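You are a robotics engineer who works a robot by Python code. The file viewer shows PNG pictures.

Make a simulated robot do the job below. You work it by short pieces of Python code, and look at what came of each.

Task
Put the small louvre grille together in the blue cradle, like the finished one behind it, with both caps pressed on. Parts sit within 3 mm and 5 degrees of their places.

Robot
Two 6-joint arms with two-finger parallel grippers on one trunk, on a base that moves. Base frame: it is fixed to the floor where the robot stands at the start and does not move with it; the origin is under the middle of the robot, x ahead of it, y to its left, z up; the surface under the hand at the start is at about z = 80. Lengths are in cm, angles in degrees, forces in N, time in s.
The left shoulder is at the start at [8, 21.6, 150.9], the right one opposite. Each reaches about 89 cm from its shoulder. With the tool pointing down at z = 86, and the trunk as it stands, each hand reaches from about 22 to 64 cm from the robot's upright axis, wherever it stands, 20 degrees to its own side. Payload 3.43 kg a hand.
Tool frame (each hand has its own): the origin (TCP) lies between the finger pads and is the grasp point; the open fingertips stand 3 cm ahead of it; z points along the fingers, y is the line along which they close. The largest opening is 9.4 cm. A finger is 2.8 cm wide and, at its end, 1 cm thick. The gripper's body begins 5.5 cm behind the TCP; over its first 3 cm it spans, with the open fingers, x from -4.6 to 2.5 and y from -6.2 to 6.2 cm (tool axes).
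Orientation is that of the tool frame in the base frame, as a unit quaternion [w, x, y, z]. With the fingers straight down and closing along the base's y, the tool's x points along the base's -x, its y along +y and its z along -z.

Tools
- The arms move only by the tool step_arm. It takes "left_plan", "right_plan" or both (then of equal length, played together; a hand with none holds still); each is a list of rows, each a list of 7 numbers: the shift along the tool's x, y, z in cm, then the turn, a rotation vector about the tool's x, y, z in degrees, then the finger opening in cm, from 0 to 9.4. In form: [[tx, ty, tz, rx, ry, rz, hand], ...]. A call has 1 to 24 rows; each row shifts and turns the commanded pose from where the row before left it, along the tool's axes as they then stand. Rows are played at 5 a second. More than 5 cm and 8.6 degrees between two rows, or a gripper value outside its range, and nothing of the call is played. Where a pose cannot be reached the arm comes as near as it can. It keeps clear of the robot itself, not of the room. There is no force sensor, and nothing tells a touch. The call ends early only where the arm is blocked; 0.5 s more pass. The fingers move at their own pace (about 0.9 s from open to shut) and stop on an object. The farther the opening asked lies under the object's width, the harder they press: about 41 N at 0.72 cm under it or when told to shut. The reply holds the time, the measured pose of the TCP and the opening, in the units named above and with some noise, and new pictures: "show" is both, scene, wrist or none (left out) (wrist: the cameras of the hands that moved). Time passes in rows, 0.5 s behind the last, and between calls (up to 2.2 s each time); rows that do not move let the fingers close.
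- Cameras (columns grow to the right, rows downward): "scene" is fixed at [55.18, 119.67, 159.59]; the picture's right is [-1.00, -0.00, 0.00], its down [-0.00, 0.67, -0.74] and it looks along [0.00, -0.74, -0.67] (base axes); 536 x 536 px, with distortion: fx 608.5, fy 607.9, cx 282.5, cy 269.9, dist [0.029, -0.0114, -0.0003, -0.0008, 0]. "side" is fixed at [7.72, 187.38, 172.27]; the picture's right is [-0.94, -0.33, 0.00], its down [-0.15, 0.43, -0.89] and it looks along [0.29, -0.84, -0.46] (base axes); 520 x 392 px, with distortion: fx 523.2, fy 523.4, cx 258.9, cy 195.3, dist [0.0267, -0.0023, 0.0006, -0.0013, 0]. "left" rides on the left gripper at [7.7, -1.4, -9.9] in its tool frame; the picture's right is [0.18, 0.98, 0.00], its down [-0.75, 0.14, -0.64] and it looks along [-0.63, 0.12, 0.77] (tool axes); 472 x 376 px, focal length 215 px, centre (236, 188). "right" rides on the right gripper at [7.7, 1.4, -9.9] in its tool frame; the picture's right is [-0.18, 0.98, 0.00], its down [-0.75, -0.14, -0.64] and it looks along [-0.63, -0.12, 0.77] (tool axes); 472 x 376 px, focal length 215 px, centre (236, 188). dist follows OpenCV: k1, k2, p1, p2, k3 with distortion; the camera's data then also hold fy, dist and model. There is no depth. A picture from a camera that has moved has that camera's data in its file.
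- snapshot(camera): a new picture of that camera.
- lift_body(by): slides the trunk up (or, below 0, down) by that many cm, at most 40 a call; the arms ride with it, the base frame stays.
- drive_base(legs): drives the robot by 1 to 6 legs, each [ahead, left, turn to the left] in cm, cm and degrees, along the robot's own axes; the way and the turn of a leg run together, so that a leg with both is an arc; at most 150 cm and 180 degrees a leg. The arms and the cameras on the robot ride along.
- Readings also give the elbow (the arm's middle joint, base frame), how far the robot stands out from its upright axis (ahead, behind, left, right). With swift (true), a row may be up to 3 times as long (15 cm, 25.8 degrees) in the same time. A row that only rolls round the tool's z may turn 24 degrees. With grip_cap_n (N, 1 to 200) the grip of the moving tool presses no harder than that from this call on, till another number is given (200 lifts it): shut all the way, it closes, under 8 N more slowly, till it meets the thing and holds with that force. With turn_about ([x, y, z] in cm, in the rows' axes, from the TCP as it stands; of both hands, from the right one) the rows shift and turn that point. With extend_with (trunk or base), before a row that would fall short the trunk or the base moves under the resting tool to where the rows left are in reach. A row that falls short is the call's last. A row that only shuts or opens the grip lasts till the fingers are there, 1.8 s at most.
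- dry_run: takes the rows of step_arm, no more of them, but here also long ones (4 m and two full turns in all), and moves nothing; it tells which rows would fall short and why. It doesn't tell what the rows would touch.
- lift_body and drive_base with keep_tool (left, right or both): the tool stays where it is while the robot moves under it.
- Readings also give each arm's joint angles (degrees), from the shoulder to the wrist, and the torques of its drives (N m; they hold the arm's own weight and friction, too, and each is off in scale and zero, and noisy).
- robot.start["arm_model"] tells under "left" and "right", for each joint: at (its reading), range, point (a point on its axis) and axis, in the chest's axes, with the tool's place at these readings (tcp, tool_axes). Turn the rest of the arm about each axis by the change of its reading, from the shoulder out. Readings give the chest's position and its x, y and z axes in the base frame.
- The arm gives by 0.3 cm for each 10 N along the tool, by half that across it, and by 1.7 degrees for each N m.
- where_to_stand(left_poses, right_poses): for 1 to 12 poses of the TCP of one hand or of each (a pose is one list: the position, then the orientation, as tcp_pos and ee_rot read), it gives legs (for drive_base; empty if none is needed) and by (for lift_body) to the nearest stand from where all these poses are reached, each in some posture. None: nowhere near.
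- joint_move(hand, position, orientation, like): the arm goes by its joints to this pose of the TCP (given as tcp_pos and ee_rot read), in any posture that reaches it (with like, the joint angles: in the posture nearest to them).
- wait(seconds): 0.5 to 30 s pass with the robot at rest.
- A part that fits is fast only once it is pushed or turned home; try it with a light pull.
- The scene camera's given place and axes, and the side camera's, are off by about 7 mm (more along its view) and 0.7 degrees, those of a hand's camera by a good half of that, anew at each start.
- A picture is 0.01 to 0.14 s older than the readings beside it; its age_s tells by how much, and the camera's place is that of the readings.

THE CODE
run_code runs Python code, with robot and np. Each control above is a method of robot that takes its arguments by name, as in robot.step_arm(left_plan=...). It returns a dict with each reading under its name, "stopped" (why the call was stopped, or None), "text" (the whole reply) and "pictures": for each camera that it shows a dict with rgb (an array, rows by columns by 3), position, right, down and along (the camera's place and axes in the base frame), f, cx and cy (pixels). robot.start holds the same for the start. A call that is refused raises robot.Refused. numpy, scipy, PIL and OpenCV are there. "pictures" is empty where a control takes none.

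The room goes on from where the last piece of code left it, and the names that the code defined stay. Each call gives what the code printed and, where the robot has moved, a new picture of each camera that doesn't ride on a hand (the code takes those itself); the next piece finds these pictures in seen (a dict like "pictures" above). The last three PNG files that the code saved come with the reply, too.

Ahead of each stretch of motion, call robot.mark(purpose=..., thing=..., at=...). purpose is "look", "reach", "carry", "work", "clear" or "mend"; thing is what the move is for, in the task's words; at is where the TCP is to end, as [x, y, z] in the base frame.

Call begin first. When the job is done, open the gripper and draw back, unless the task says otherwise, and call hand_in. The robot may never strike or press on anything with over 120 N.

Request:
begin()

```text
The code runs in /workdir/runs/start0.
t: 0.0
left_tcp_pos: [40.78, 49.06, 106.03]
left_ee_rot: [0.0, 0.0, 1.0, 0.0]
left_grip_width: 9.39
left_joint angles: [39.9, 14.1, 0.0, 100.7, 0.0, -114.8, -39.9]
left_joint torques: [0.64, 13.74, 1.62, 6.87, -0.01, 0.11, -0.26]
left_elbow: [17.39, 29.57, 116.58]
right_tcp_pos: [49.71, 5.88, 106.11]
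right_ee_rot: [0.0, 0.0, 1.0, 0.0]
right_grip_width: 9.42
right_joint angles: [-33.3, 25.4, 0.0, 83.7, 0.0, -109.1, 33.3]
right_joint torques: [0.36, 19.65, -0.12, 4.65, 0.0, 0.01, -0.02]
right_elbow: [24.03, -11.13, 119.56]
trunk travel left (down, up): [-84.0, 0.0]
robot x, y, heading: [0.05, -0.18, -0.0]
stands out: [55.2, 33.2, 55.2, 31.2]
chest position: [0.02, 0.05, 150.75]
chest axes: [[1.0, 0.0, -0.0002], [0.0, 1.0, -0.0001], [0.0002, 0.0001, 1.0]]
at 0 s; pictures: scene, side
```

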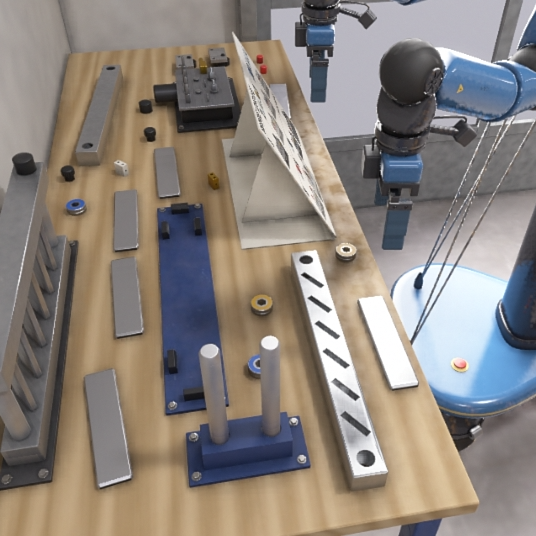

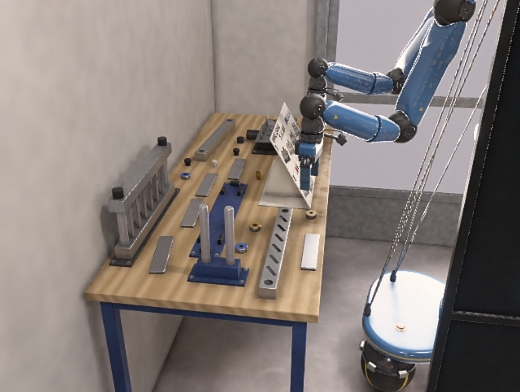

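```python
import numpy as np, cv2, os
from PIL import Image
print(robot.start.keys())
print(robot.start["arm_model"])
pics={}
for c in ["scene","side","left","right"]:
    r=robot.snapshot(camera=c)
    print(r["text"])
    p=r["pictures"][c]
    pics[c]=p
    print(c,{k:v for k,v in p.items() if k!="rgb"})
def sv(name,img,s=1,box=None):
    if box is not None:
        img=img[box[1]:box[3],box[0]:box[2]]
    if s!=1:
        img=cv2.resize(img,None,fx=s,fy=s,interpolation=cv2.INTER_CUBIC)
    Image.fromarray(img).save(name)
sv("scene0.png",pics["scene"]["rgb"],2.5)
sv("left0.png",pics["left"]["rgb"],2.5)
sv("right0.png",pics["right"]["rgb"],2.5)
```

```text
dict_keys(['stopped', 'text', 't', 'left_tcp_pos', 'left_ee_rot', 'left_grip_width', 'left_joint angles', 'left_joint torques', 'left_elbow', 'right_tcp_pos', 'right_ee_rot', 'right_grip_width', 'right_joint angles', 'right_joint torques', 'right_elbow', 'trunk travel left (down, up)', 'robot x, y, heading', 'stands out', 'chest position', 'chest axes', 'pictures', 'arm_model'])
{'left': {'at': [39.92, 14.09, 0.0, 100.72, 0.0, -114.81, -39.92], 'range': [[-107.0, 107.0], [-66.0, 124.0], [0.0, 0.0], [2.0, 147.0], [-164.0, 164.0], [-115.0, 115.0], [-172.0, 172.0]], 'point': [[7.97, 21.54, 10.21], [7.97, 21.55, 0.03], [10.0, 23.25, -10.52], [17.49, 29.51, -34.22], [25.76, 36.43, -33.32], [40.79, 49.01, -24.25], [40.79, 49.01, -31.25]], 'axis': [[-0.0002, -0.0001, 1.0], [0.6417, -0.7669, 0.0], [0.0, 0.0, 0.0], [0.6417, -0.7669, 0.0], [-0.6961, -0.5825, -0.4198], [0.6417, -0.7669, 0.0], [-0.0002, -0.0001, 1.0]], 'slides': [False, False, False, False, False, False, False], 'tcp': [40.8, 49.01, -44.75], 'tool_axes': [[-1.0, 0.0, -0.0002], [0.0, 1.0, 0.0001], [0.0002, 0.0001, -1.0]]}, 'right': {'at': [-33.29, 25.36, 0.0, 83.71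, 0.0, -109.07, 33.29], 'range': [[-107.0, 107.0], [-66.0, 124.0], [0.0, 0.0], [2.0, 147.0], [-164.0, 164.0], [-115.0, 115.0], [-172.0, 172.0]], 'point': [[7.97, -21.58, 10.21], [7.97, -21.58, 0.02], [11.86, -19.02, -9.8], [23.75, -11.22, -31.14], [32.78, -5.29, -31.32], [49.84, 5.92, -24.26], [49.85, 5.92, -31.26]], 'axis': [[0.0002, 0.0001, -1.0], [0.5489, -0.8359, 0.0], [0.0, 0.0, 0.0], [0.5489, -0.8359, 0.0], [0.7899, 0.5187, 0.327], [0.5489, -0.8359, 0.0001], [0.0003, 0.0001, -1.0]], 'slides': [False, False, False, False, False, False, False], 'tcp': [49.85, 5.92, -44.76], 'tool_axes': [[-1.0, 0.0, -0.0003], [0.0, 1.0, 0.0001], [0.0003, 0.0001, -1.0]]}}
taken
scene {'position': array([ 55.18, 119.67, 159.59]), 'right': array([-1.    , -0.0022,  0.    ]), 'down': array([-0.0015,  0.6735, -0.7392]), 'along': array([ 0.0016, -0.7392, -0.6735]), 'f': 608.5, 'cx': 282.5, 'cy': 269.9, 'fy': 607.9, 'dist': array([ 0.029 , -0.0114, -0.0003, -0.0008,  0.    ]), 'model': 'radial', 'age_s': 0.083}
taken
side {'position': array([  7.72, 187.38, 172.27]), 'right': array([-0.9443, -0.3291,  0.    ]), 'down': array([-0.1513,  0.4342, -0.888 ]), 'along': array([ 0.2922, -0.8385, -0.4599]), 'f': 523.2, 'cx': 258.9, 'cy': 195.3, 'fy': 523.4, 'dist': array([ 0.0267, -0.0023,  0.0006, -0.0013,  0.    ]), 'model': 'radial', 'age_s': 0.079}
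taken
left {'position': array([ 33.19,  47.63, 115.88]), 'right': array([-1.842e-01,  9.829e-01,  4.000e-04]), 'down': array([0.7534, 0.1409, 0.6422]), 'along': array([ 0.6312,  0.1186, -0.7666]), 'f': 215.2, 'cx': 236.0, 'cy': 188.0, 'age_s': 0.084}
taken
right {'position': array([ 42.31,   7.46, 116.07]), 'right': array([ 1.838e-01,  9.830e-01, -2.000e-04]), 'down': array([ 0.7545, -0.1409,  0.6409]), 'along': array([ 0.63  , -0.118 , -0.7676]), 'f': 215.2, 'cx': 236.0, 'cy': 188.0, 'age_s': 0.064}
at 0 s; pictures: scene0.png, left0.png, right0.png
```

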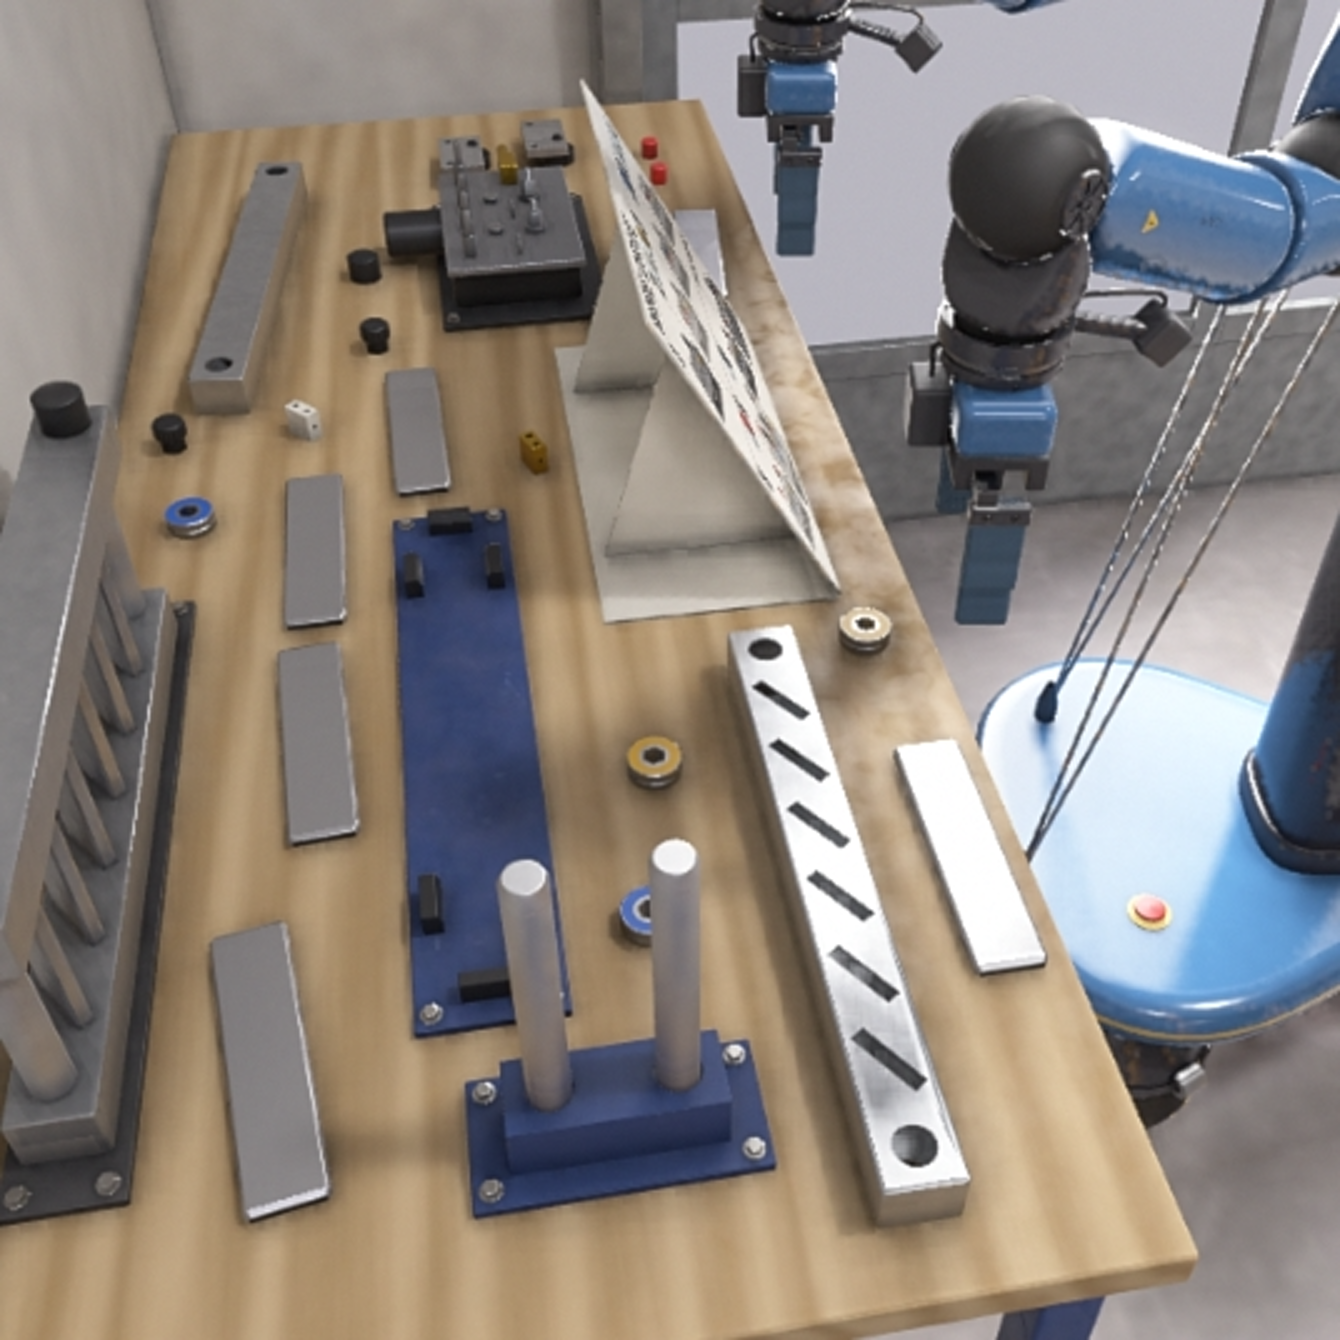

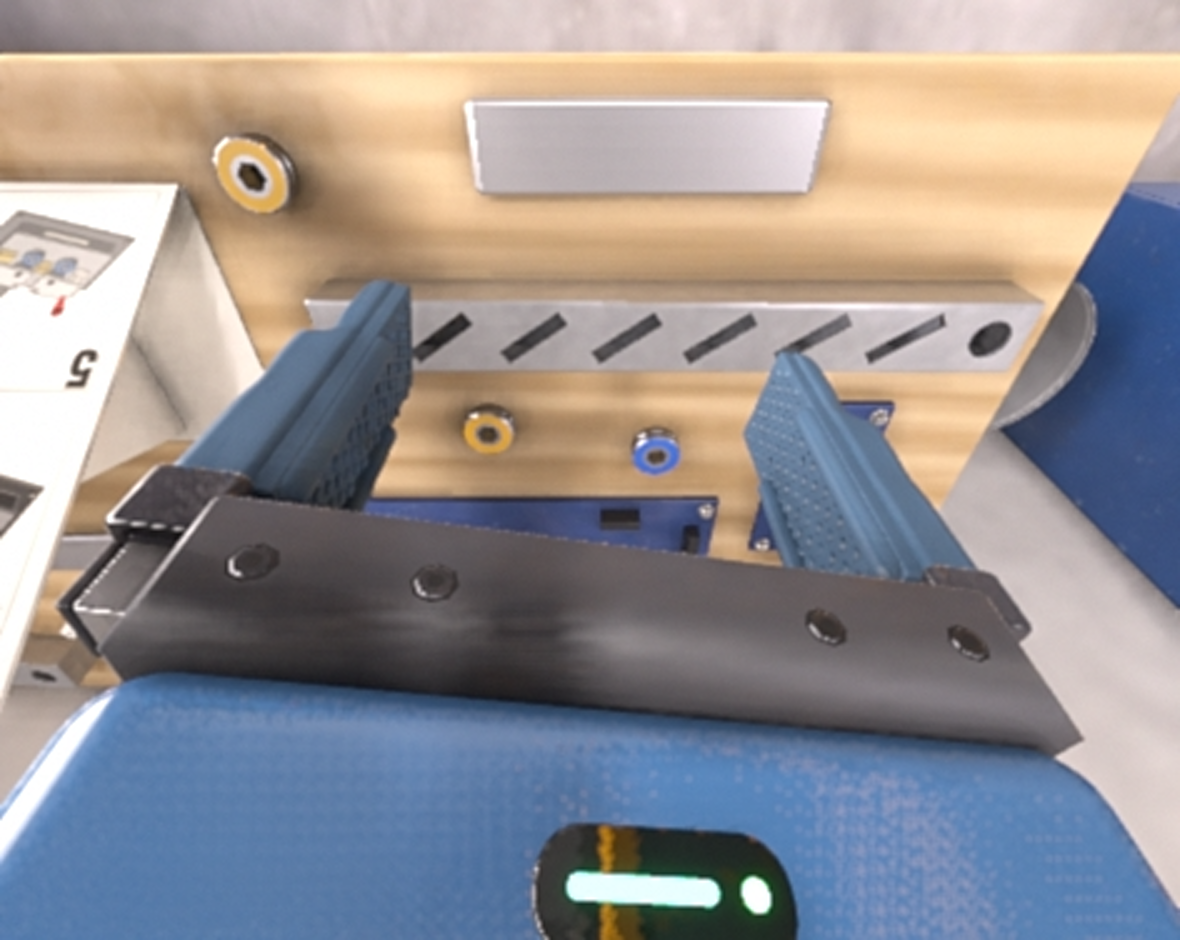

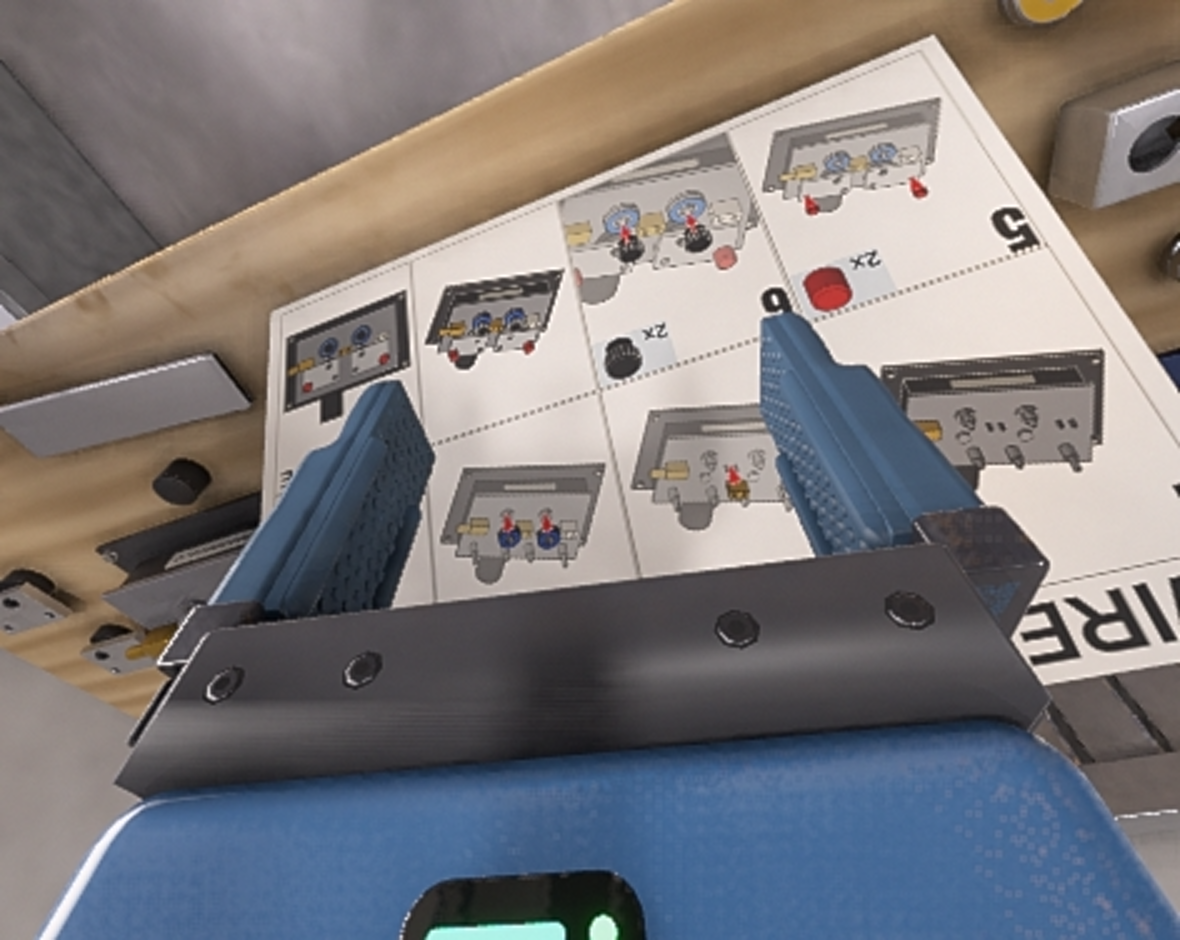

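```python
sv("a.png",pics["side"]["rgb"],5,(80,90,340,330))
sv("b.png",pics["scene"]["rgb"],5,(40,20,320,260))
sv("c.png",pics["scene"]["rgb"],4,(0,140,240,510))
```

```text
at 0 s; pictures: a.png, b.png, c.png
```

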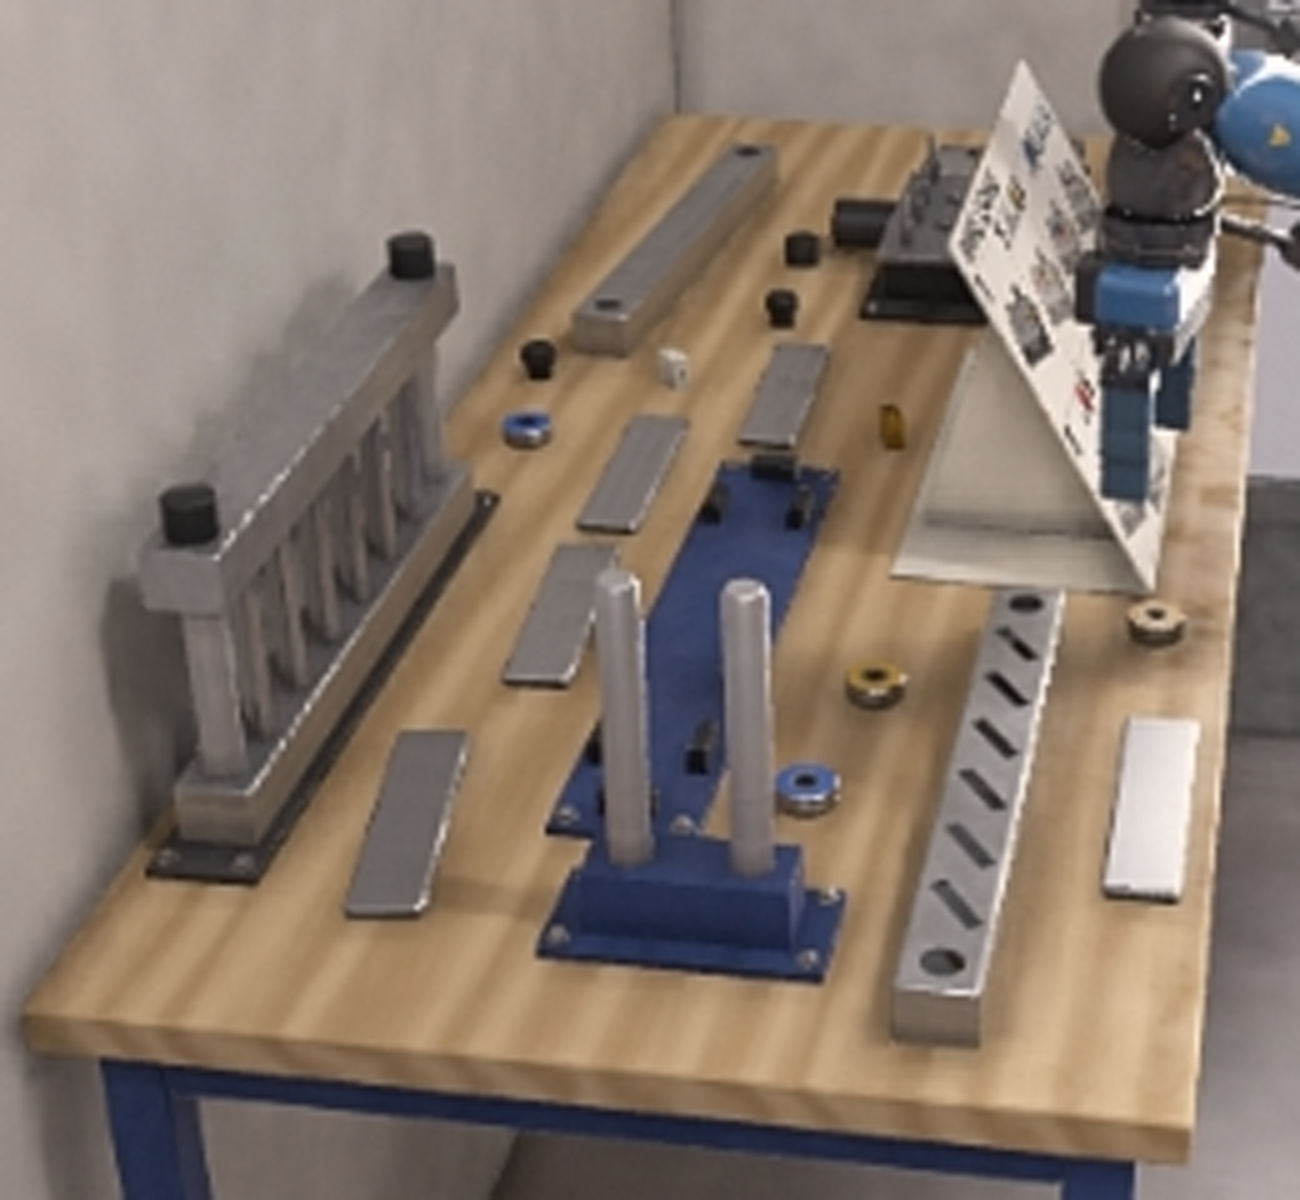

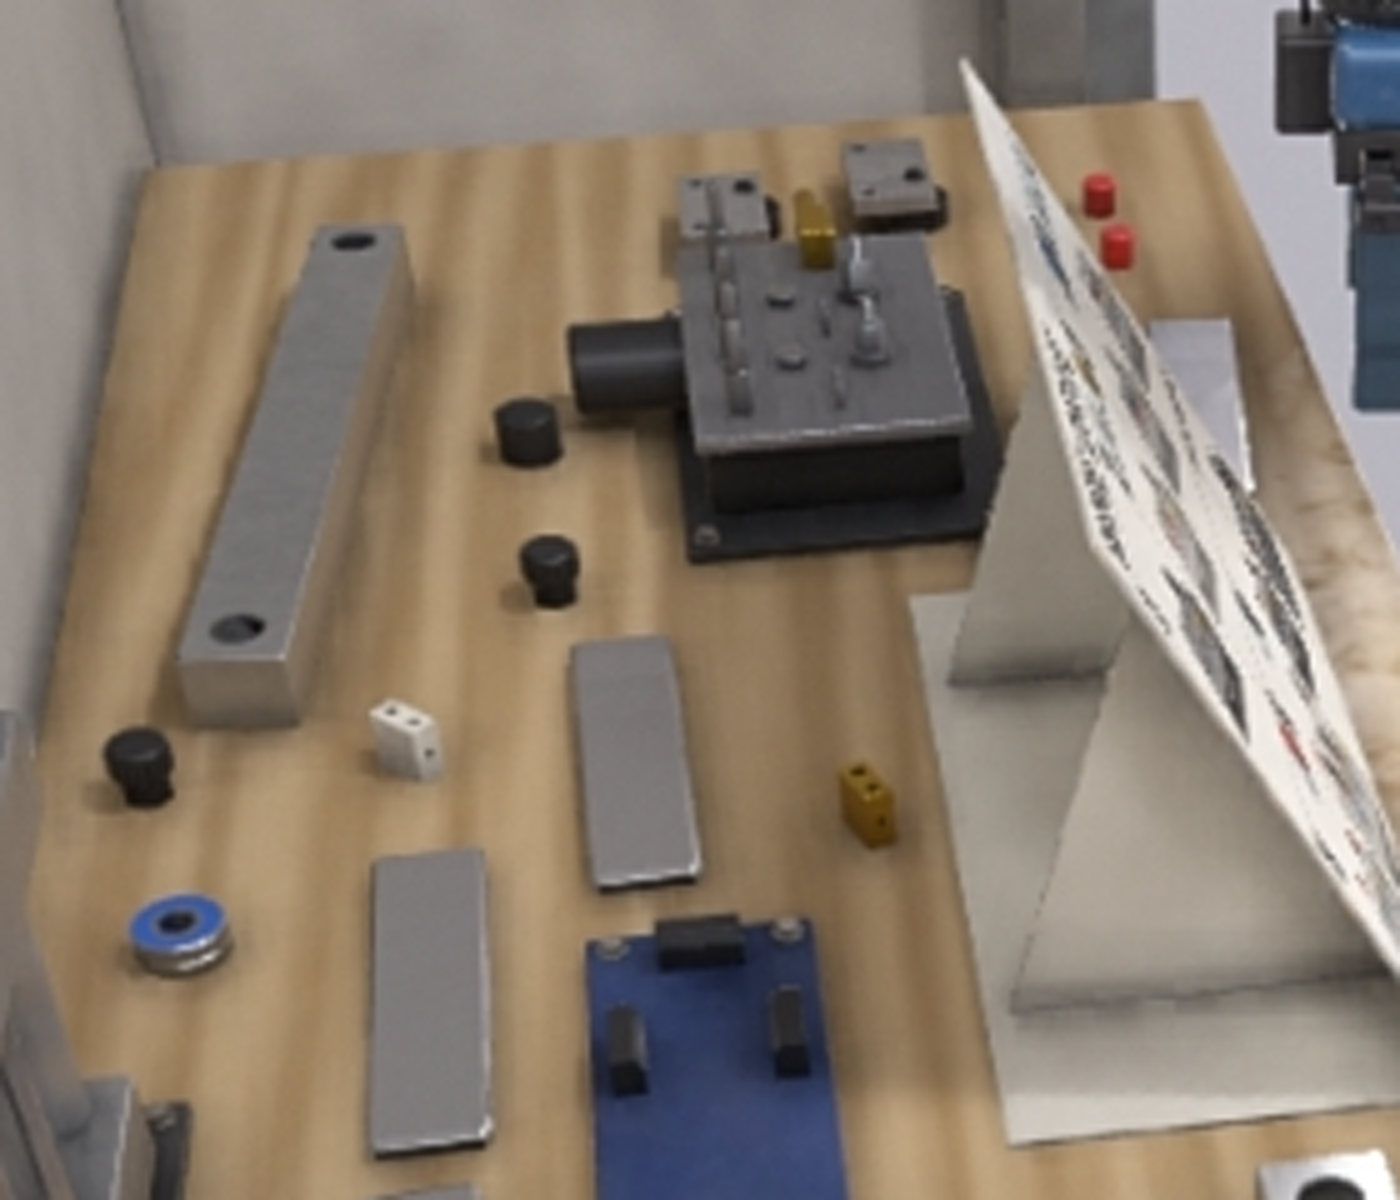

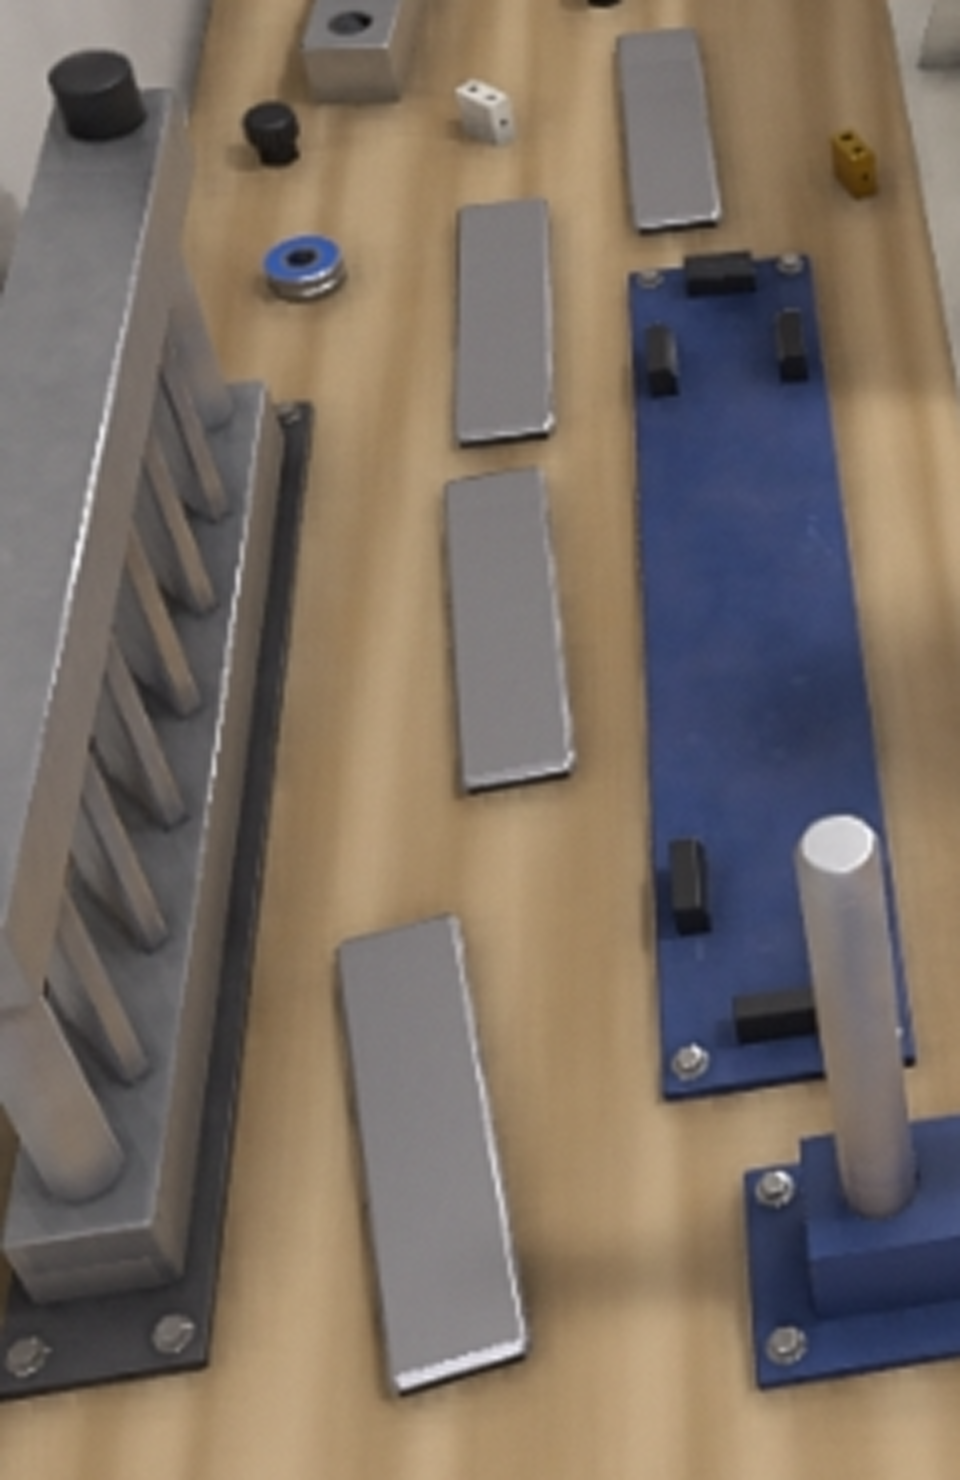

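```python
from scipy.spatial.transform import Rotation as Rot
from scipy.optimize import least_squares
def camR(p): 
    R=np.array([p["right"],p["down"],p["along"]],float)
    u,s,vt=np.linalg.svd(R); return u@vt
def Kd(p):
    K=np.array([[p["f"],0,p["cx"]],[0,p.get("fy",p["f"]),p["cy"]],[0,0,1.]])
    return K,np.array(p.get("dist",np.zeros(5)),float)
def proj(p,X):
    X=np.asarray(X,float); sh=X.shape[:-1]
    Xc=(X.reshape(-1,3)-p["position"])@camR(p).T
    K,d=Kd(p)
    x=Xc[:,0]/Xc[:,2]; y=Xc[:,1]/Xc[:,2]; r2=x*x+y*y
    k=1+d[0]*r2+d[1]*r2**2+d[4]*r2**3
    xd=x*k+2*d[2]*x*y+d[3]*(r2+2*x*x); yd=y*k+d[2]*(r2+2*y*y)+2*d[3]*x*y
    uv=np.stack([K[0,0]*xd+K[0,2],K[1,1]*yd+K[1,2]],-1)
    uv[Xc[:,2]<=0]=-1e4
    return uv.reshape(sh+(2,))
def ray(p,uv):
    K,d=Kd(p)
    n=cv2.undistortPoints(np.asarray(uv,float).reshape(-1,1,2),K,d).reshape(-1,2)
    v=np.c_[n,np.ones(len(n))]@camR(p)
    v/=np.linalg.norm(v,axis=1,keepdims=True)
    return v[0] if np.ndim(uv)==1 else v
def bp(p,uv,z):
    v=ray(p,uv); t=(z-p["position"][2])/v[...,2]
    return p["position"]+v*np.asarray(t)[...,None]
def tri(obs):
    A=np.zeros((3,3));b=np.zeros(3)
    for p,uv in obs:
        v=ray(p,uv);M=np.eye(3)-np.outer(v,v);A+=M;b+=M@p["position"]
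    X=np.linalg.solve(A,b)
    return X,[np.round(proj(p,X)-uv,1) for p,uv in obs]
def ortho(p,z,xr,yr,s=10,grid=5):
    # picture: up = +x, left = +y
    xs=np.arange(xr[1],xr[0],-1/s); ys=np.arange(yr[1],yr[0],-1/s)
    X,Y=np.meshgrid(xs,ys,indexing='ij')
    uv=proj(p,np.stack([X,Y,np.full_like(X,z)],-1)).astype(np.float32)
    im=cv2.remap(p["rgb"],uv[...,0],uv[...,1],cv2.INTER_CUBIC)
    if grid:
        ov=im.copy()
        for x in np.arange(np.ceil(xr[0]/grid)*grid,xr[1],grid):
            r=int(round((xr[1]-x)*s)); cv2.line(ov,(0,r),(im.shape[1],r),(0,255,0),1)
        for y in np.arange(np.ceil(yr[0]/grid)*grid,yr[1],grid):
            c=int(round((yr[1]-y)*s)); cv2.line(ov,(c,0),(c,im.shape[0]),(0,255,0),1)
        im=cv2.addWeighted(ov,0.3,im,0.7,0)
        for x in np.arange(np.ceil(xr[0]/grid)*grid,xr[1],grid):
            r=int(round((xr[1]-x)*s)); cv2.putText(im,"%g"%x,(2,r-2),0,0.45,(255,0,0),1)
        for y in np.arange(np.ceil(yr[0]/grid)*grid,yr[1],grid):
            c=int(round((yr[1]-y)*s)); cv2.putText(im,"%g"%y,(c+2,12),0,0.45,(255,0,0),1)
    return im
def zoom(p,box,s,step=10):
    # enlarged crop with pixel ticks; pixel centres are at integer coordinates
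    x0,y0,x1,y1=box
    im=cv2.resize(p["rgb"][y0:y1,x0:x1],None,fx=s,fy=s,interpolation=cv2.INTER_CUBIC)
    for u in range(int(np.ceil(x0/step)*step),x1,step):
        c=int((u-x0+.5)*s); cv2.line(im,(c,0),(c,8),(255,0,0),1); cv2.putText(im,str(u),(c-12,20),0,0.4,(255,0,0),1)
    for v in range(int(np.ceil(y0/step)*step),y1,step):
        r=int((v-y0+.5)*s); cv2.line(im,(0,r),(8,r),(255,0,0),1); cv2.putText(im,str(v),(10,r+4),0,0.4,(255,0,0),1)
    return im
sv("a.png",ortho(pics["scene"],80,(25,100),(-65,85),10))
sv("b.png",ortho(pics["side"],80,(25,100),(-65,85),10))
sv("c.png",ortho(pics["left"],80,(25,100),(-65,85),10))
```

```text
at 0 s; pictures: a.png, b.png, c.png
```

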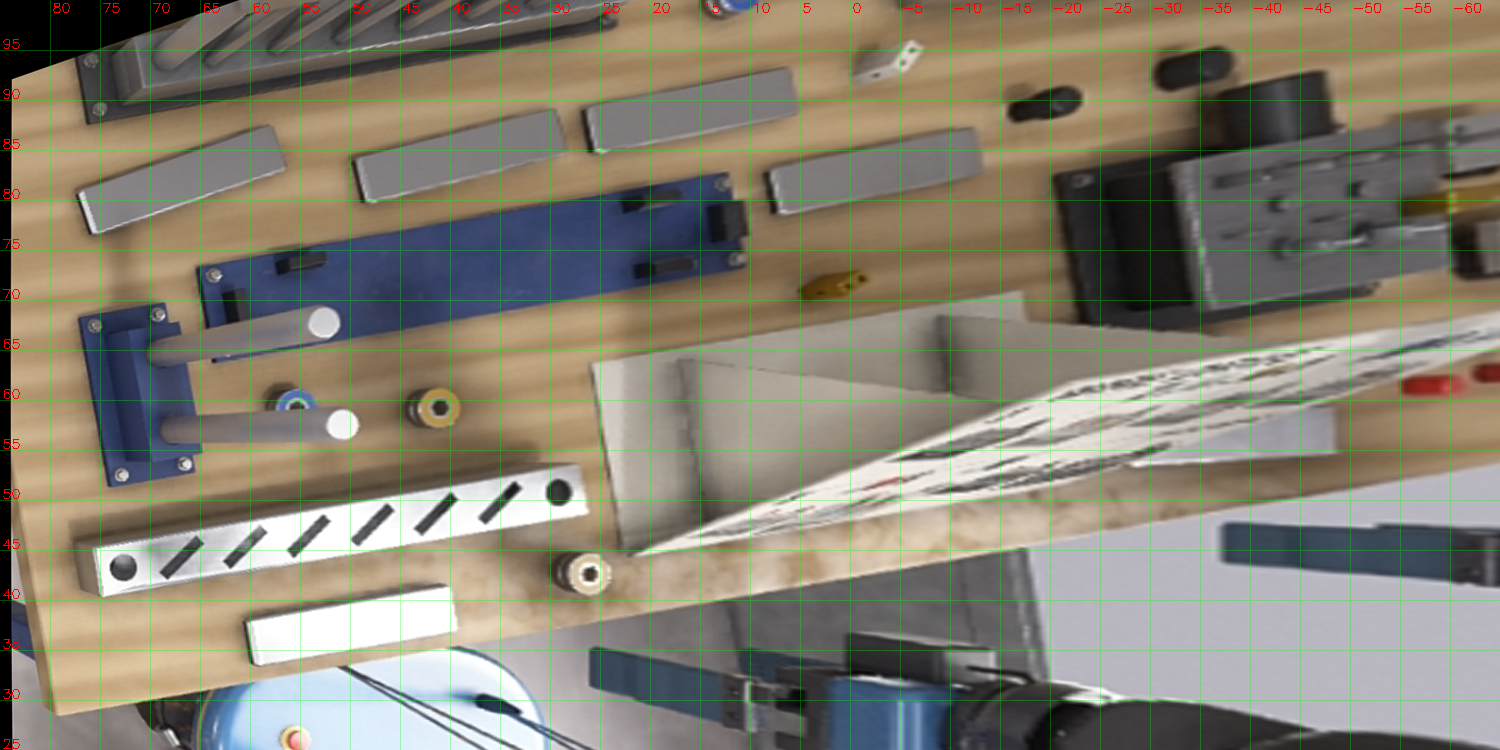

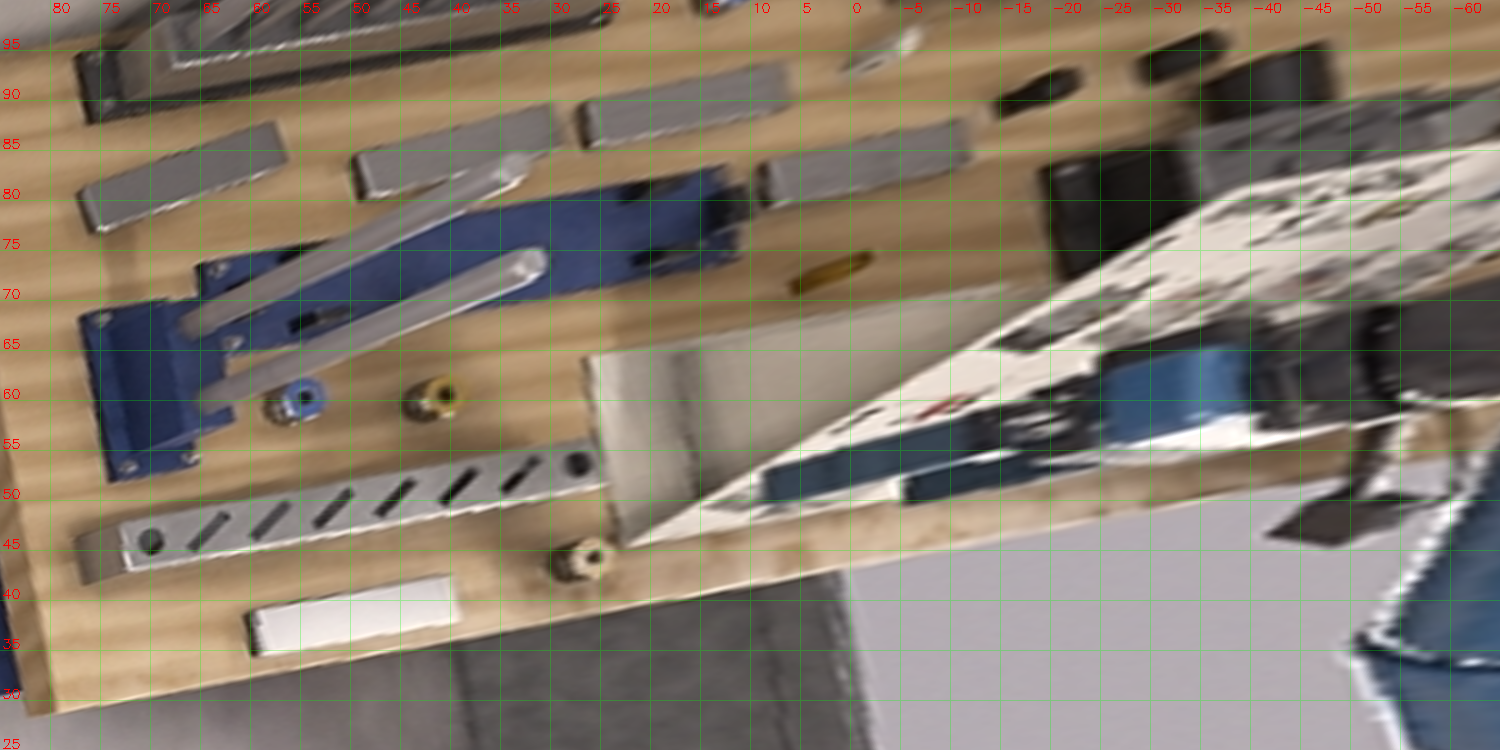

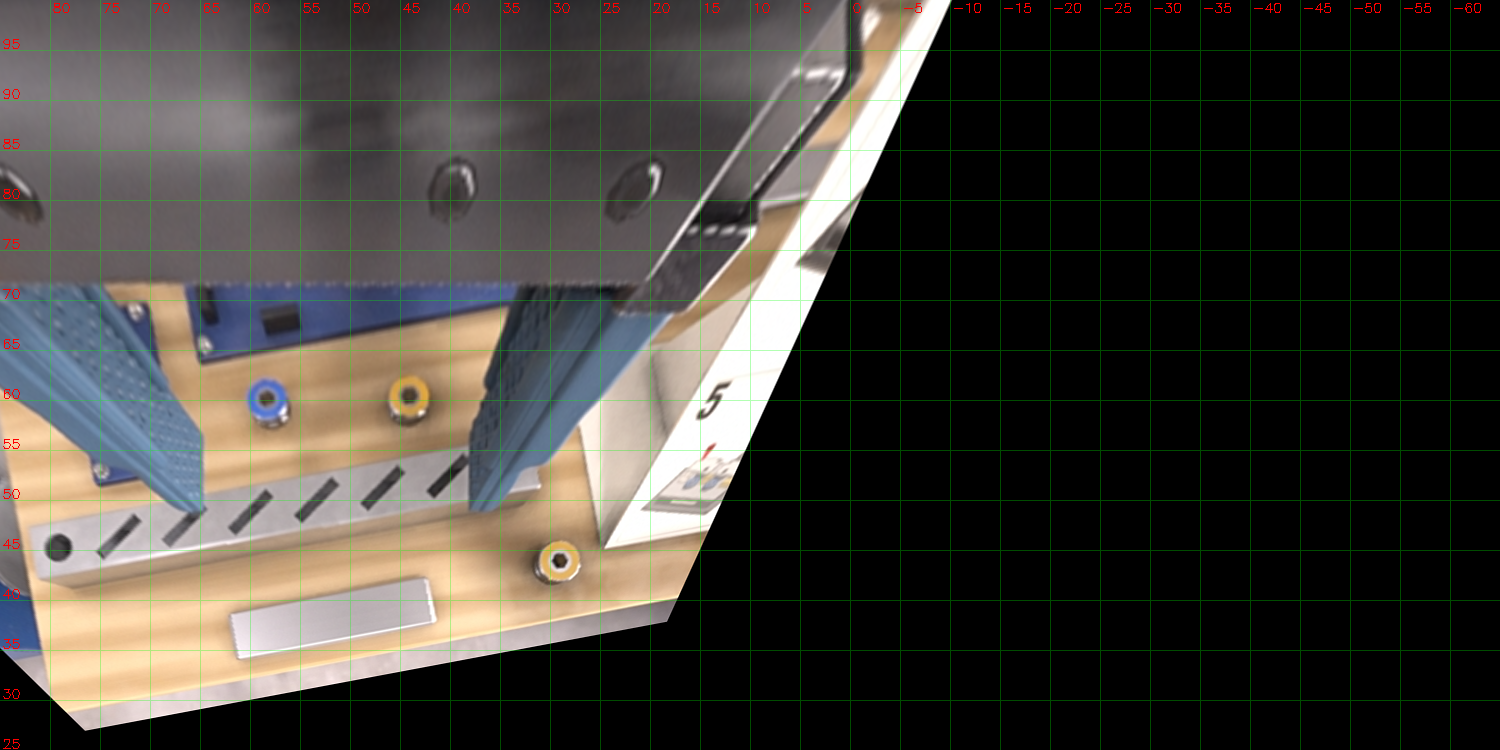

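```python
sv("a.png",ortho(pics["scene"],80,(25,125),(-85,85),8))
sv("b.png",zoom(pics["scene"],(150,230,430,500),5))
sv("c.png",zoom(pics["side"],(130,170,340,320),7))
```

```text
at 0 s; pictures: a.png, b.png, c.png
```

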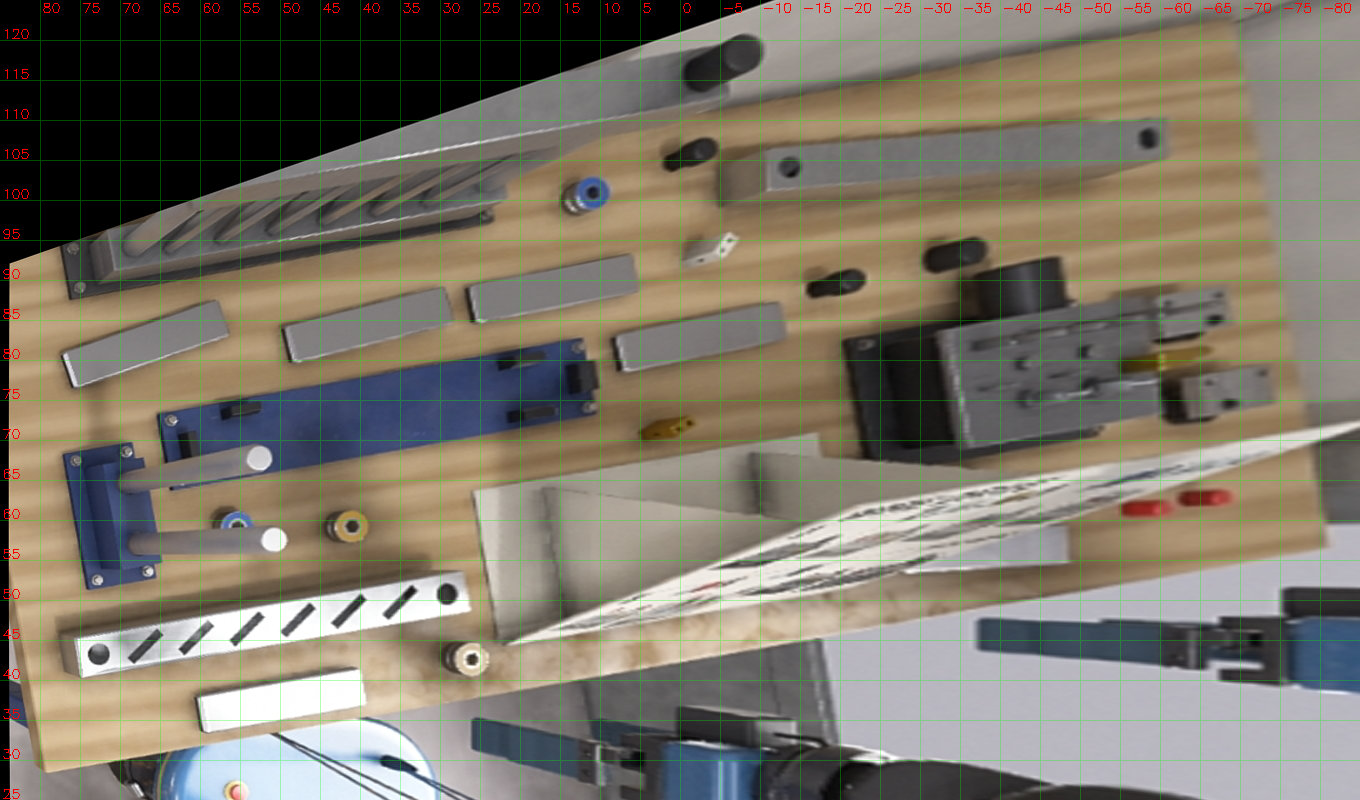

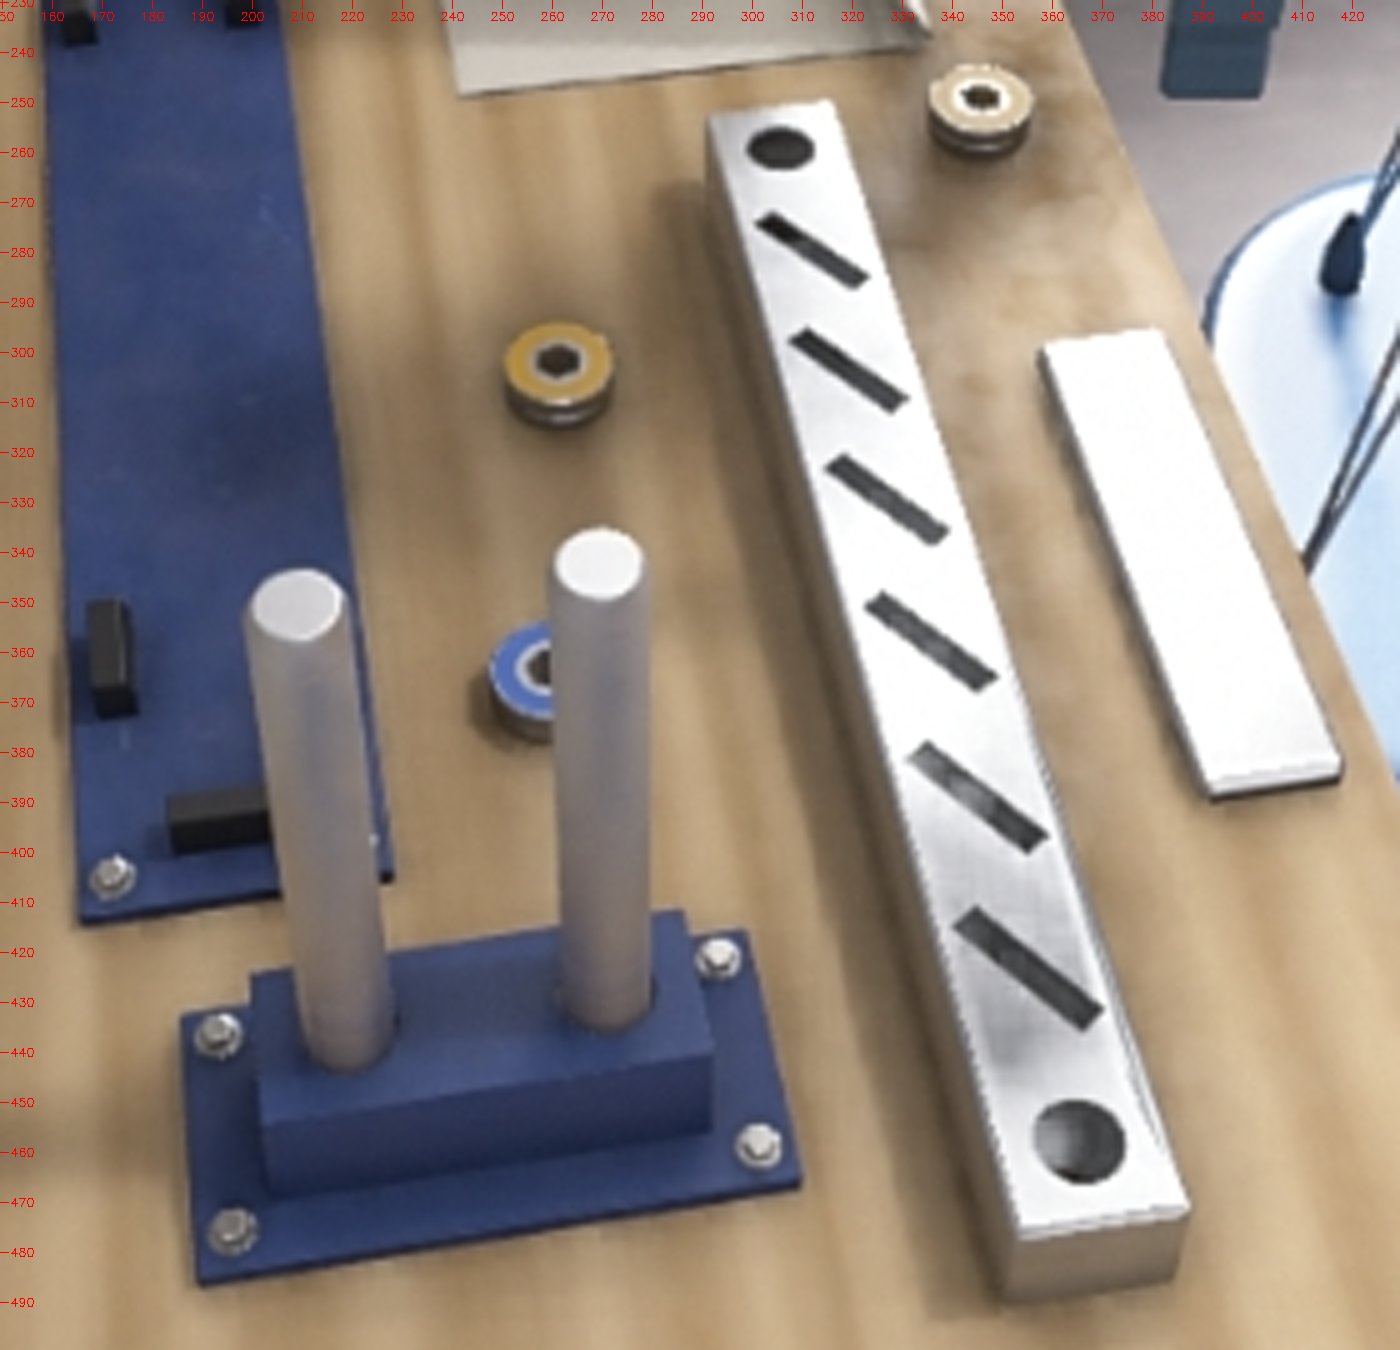

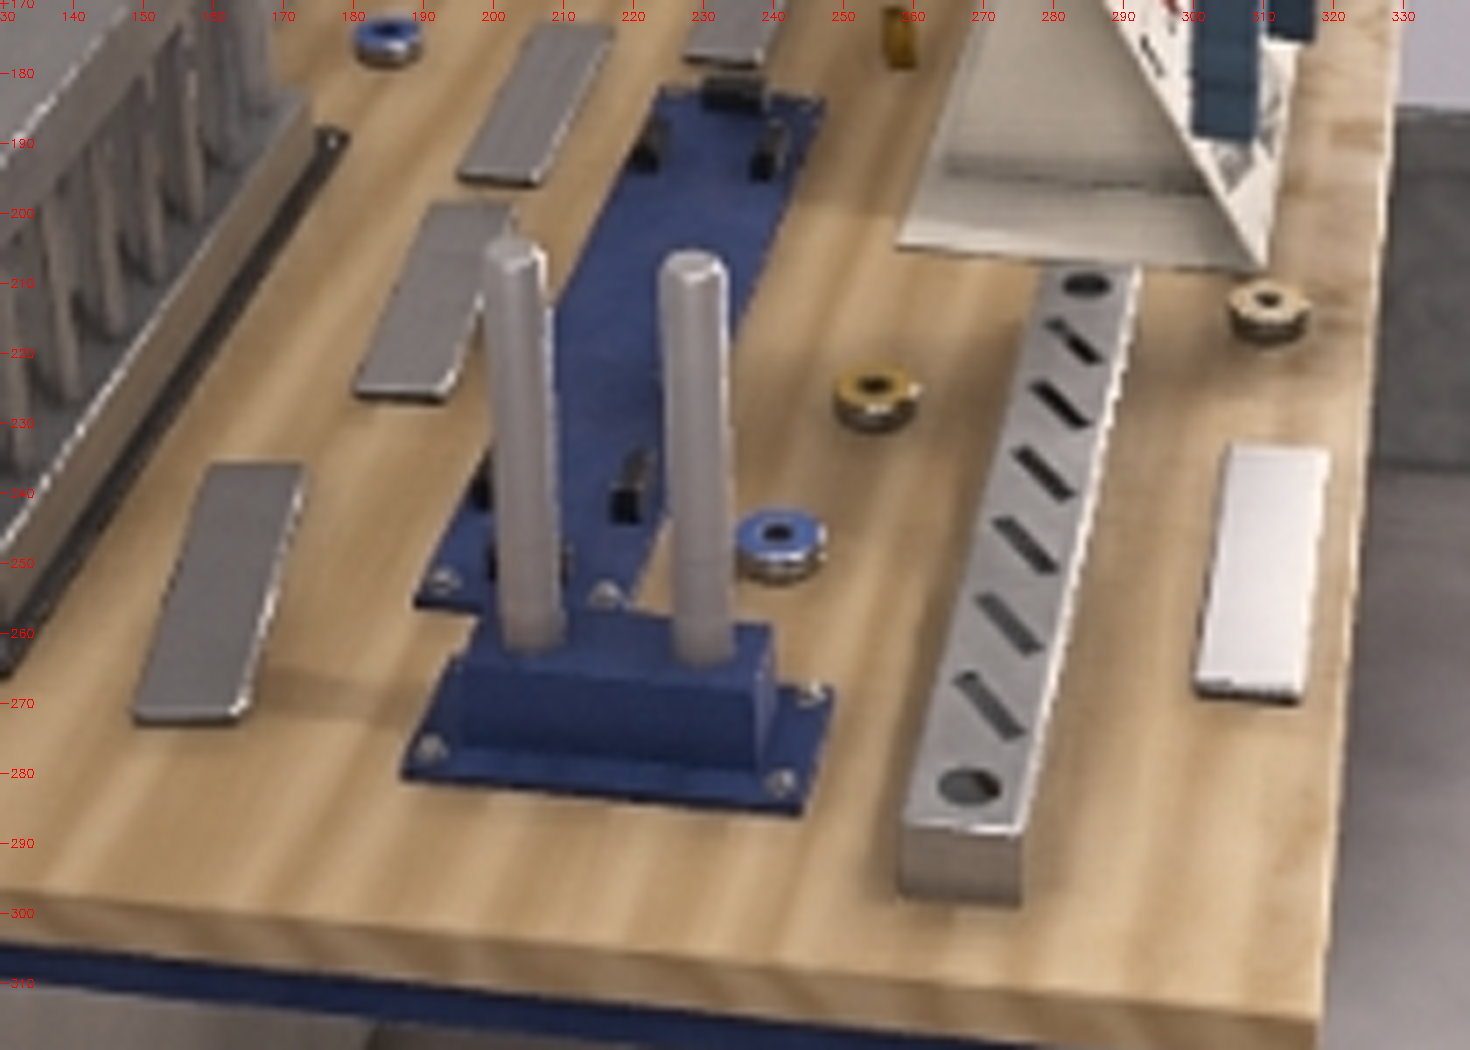

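```python
import time
def snap(c,n=4):
    ps=[robot.snapshot(camera=c)["pictures"][c] for i in range(n)]
    p=dict(ps[-1])
    p["rgb"]=np.clip(np.mean([q["rgb"].astype(float) for q in ps],0)+.5,0,255).astype(np.uint8)
    for k in ["position","right","down","along"]:
        p[k]=np.mean([q[k] for q in ps],0)
    p["sd"]=(np.std([q["position"] for q in ps],0),np.std([q["along"] for q in ps],0))
    return p
t0=time.time()
P0={c:snap(c,6) for c in ["scene","side","left","right"]}
print(time.time()-t0)
for c in P0: print(c,P0[c]["position"],P0[c]["sd"])
r=robot.snapshot(camera="left"); print(r.keys())
sv("a.png",zoom(P0["left"],(60,20,472,240),3.5,20))
sv("b.png",zoom(P0["right"],(0,0,472,300),3,20))
sv("c.png",zoom(P0["side"],(280,0,520,392),3.5,20))
```

```text
12.458436965942383
scene [ 55.18 119.67 159.59] (array([0., 0., 0.]), array([0.00000000e+00, 0.00000000e+00, 1.11022302e-16]))
side [  7.72 187.38 172.27] (array([0., 0., 0.]), array([0.00000000e+00, 1.11022302e-16, 5.55111512e-17]))
left [ 33.19  47.63 115.88] (array([0., 0., 0.]), array([1.11022302e-16, 0.00000000e+00, 0.00000000e+00]))
right [ 42.31   7.46 116.07] (array([0.00000000e+00, 0.00000000e+00, 1.42108547e-14]), array([0., 0., 0.]))
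dict_keys(['stopped', 'text', 'taken', 'pictures'])
at 0 s; pictures: a.png, b.png, c.png
```

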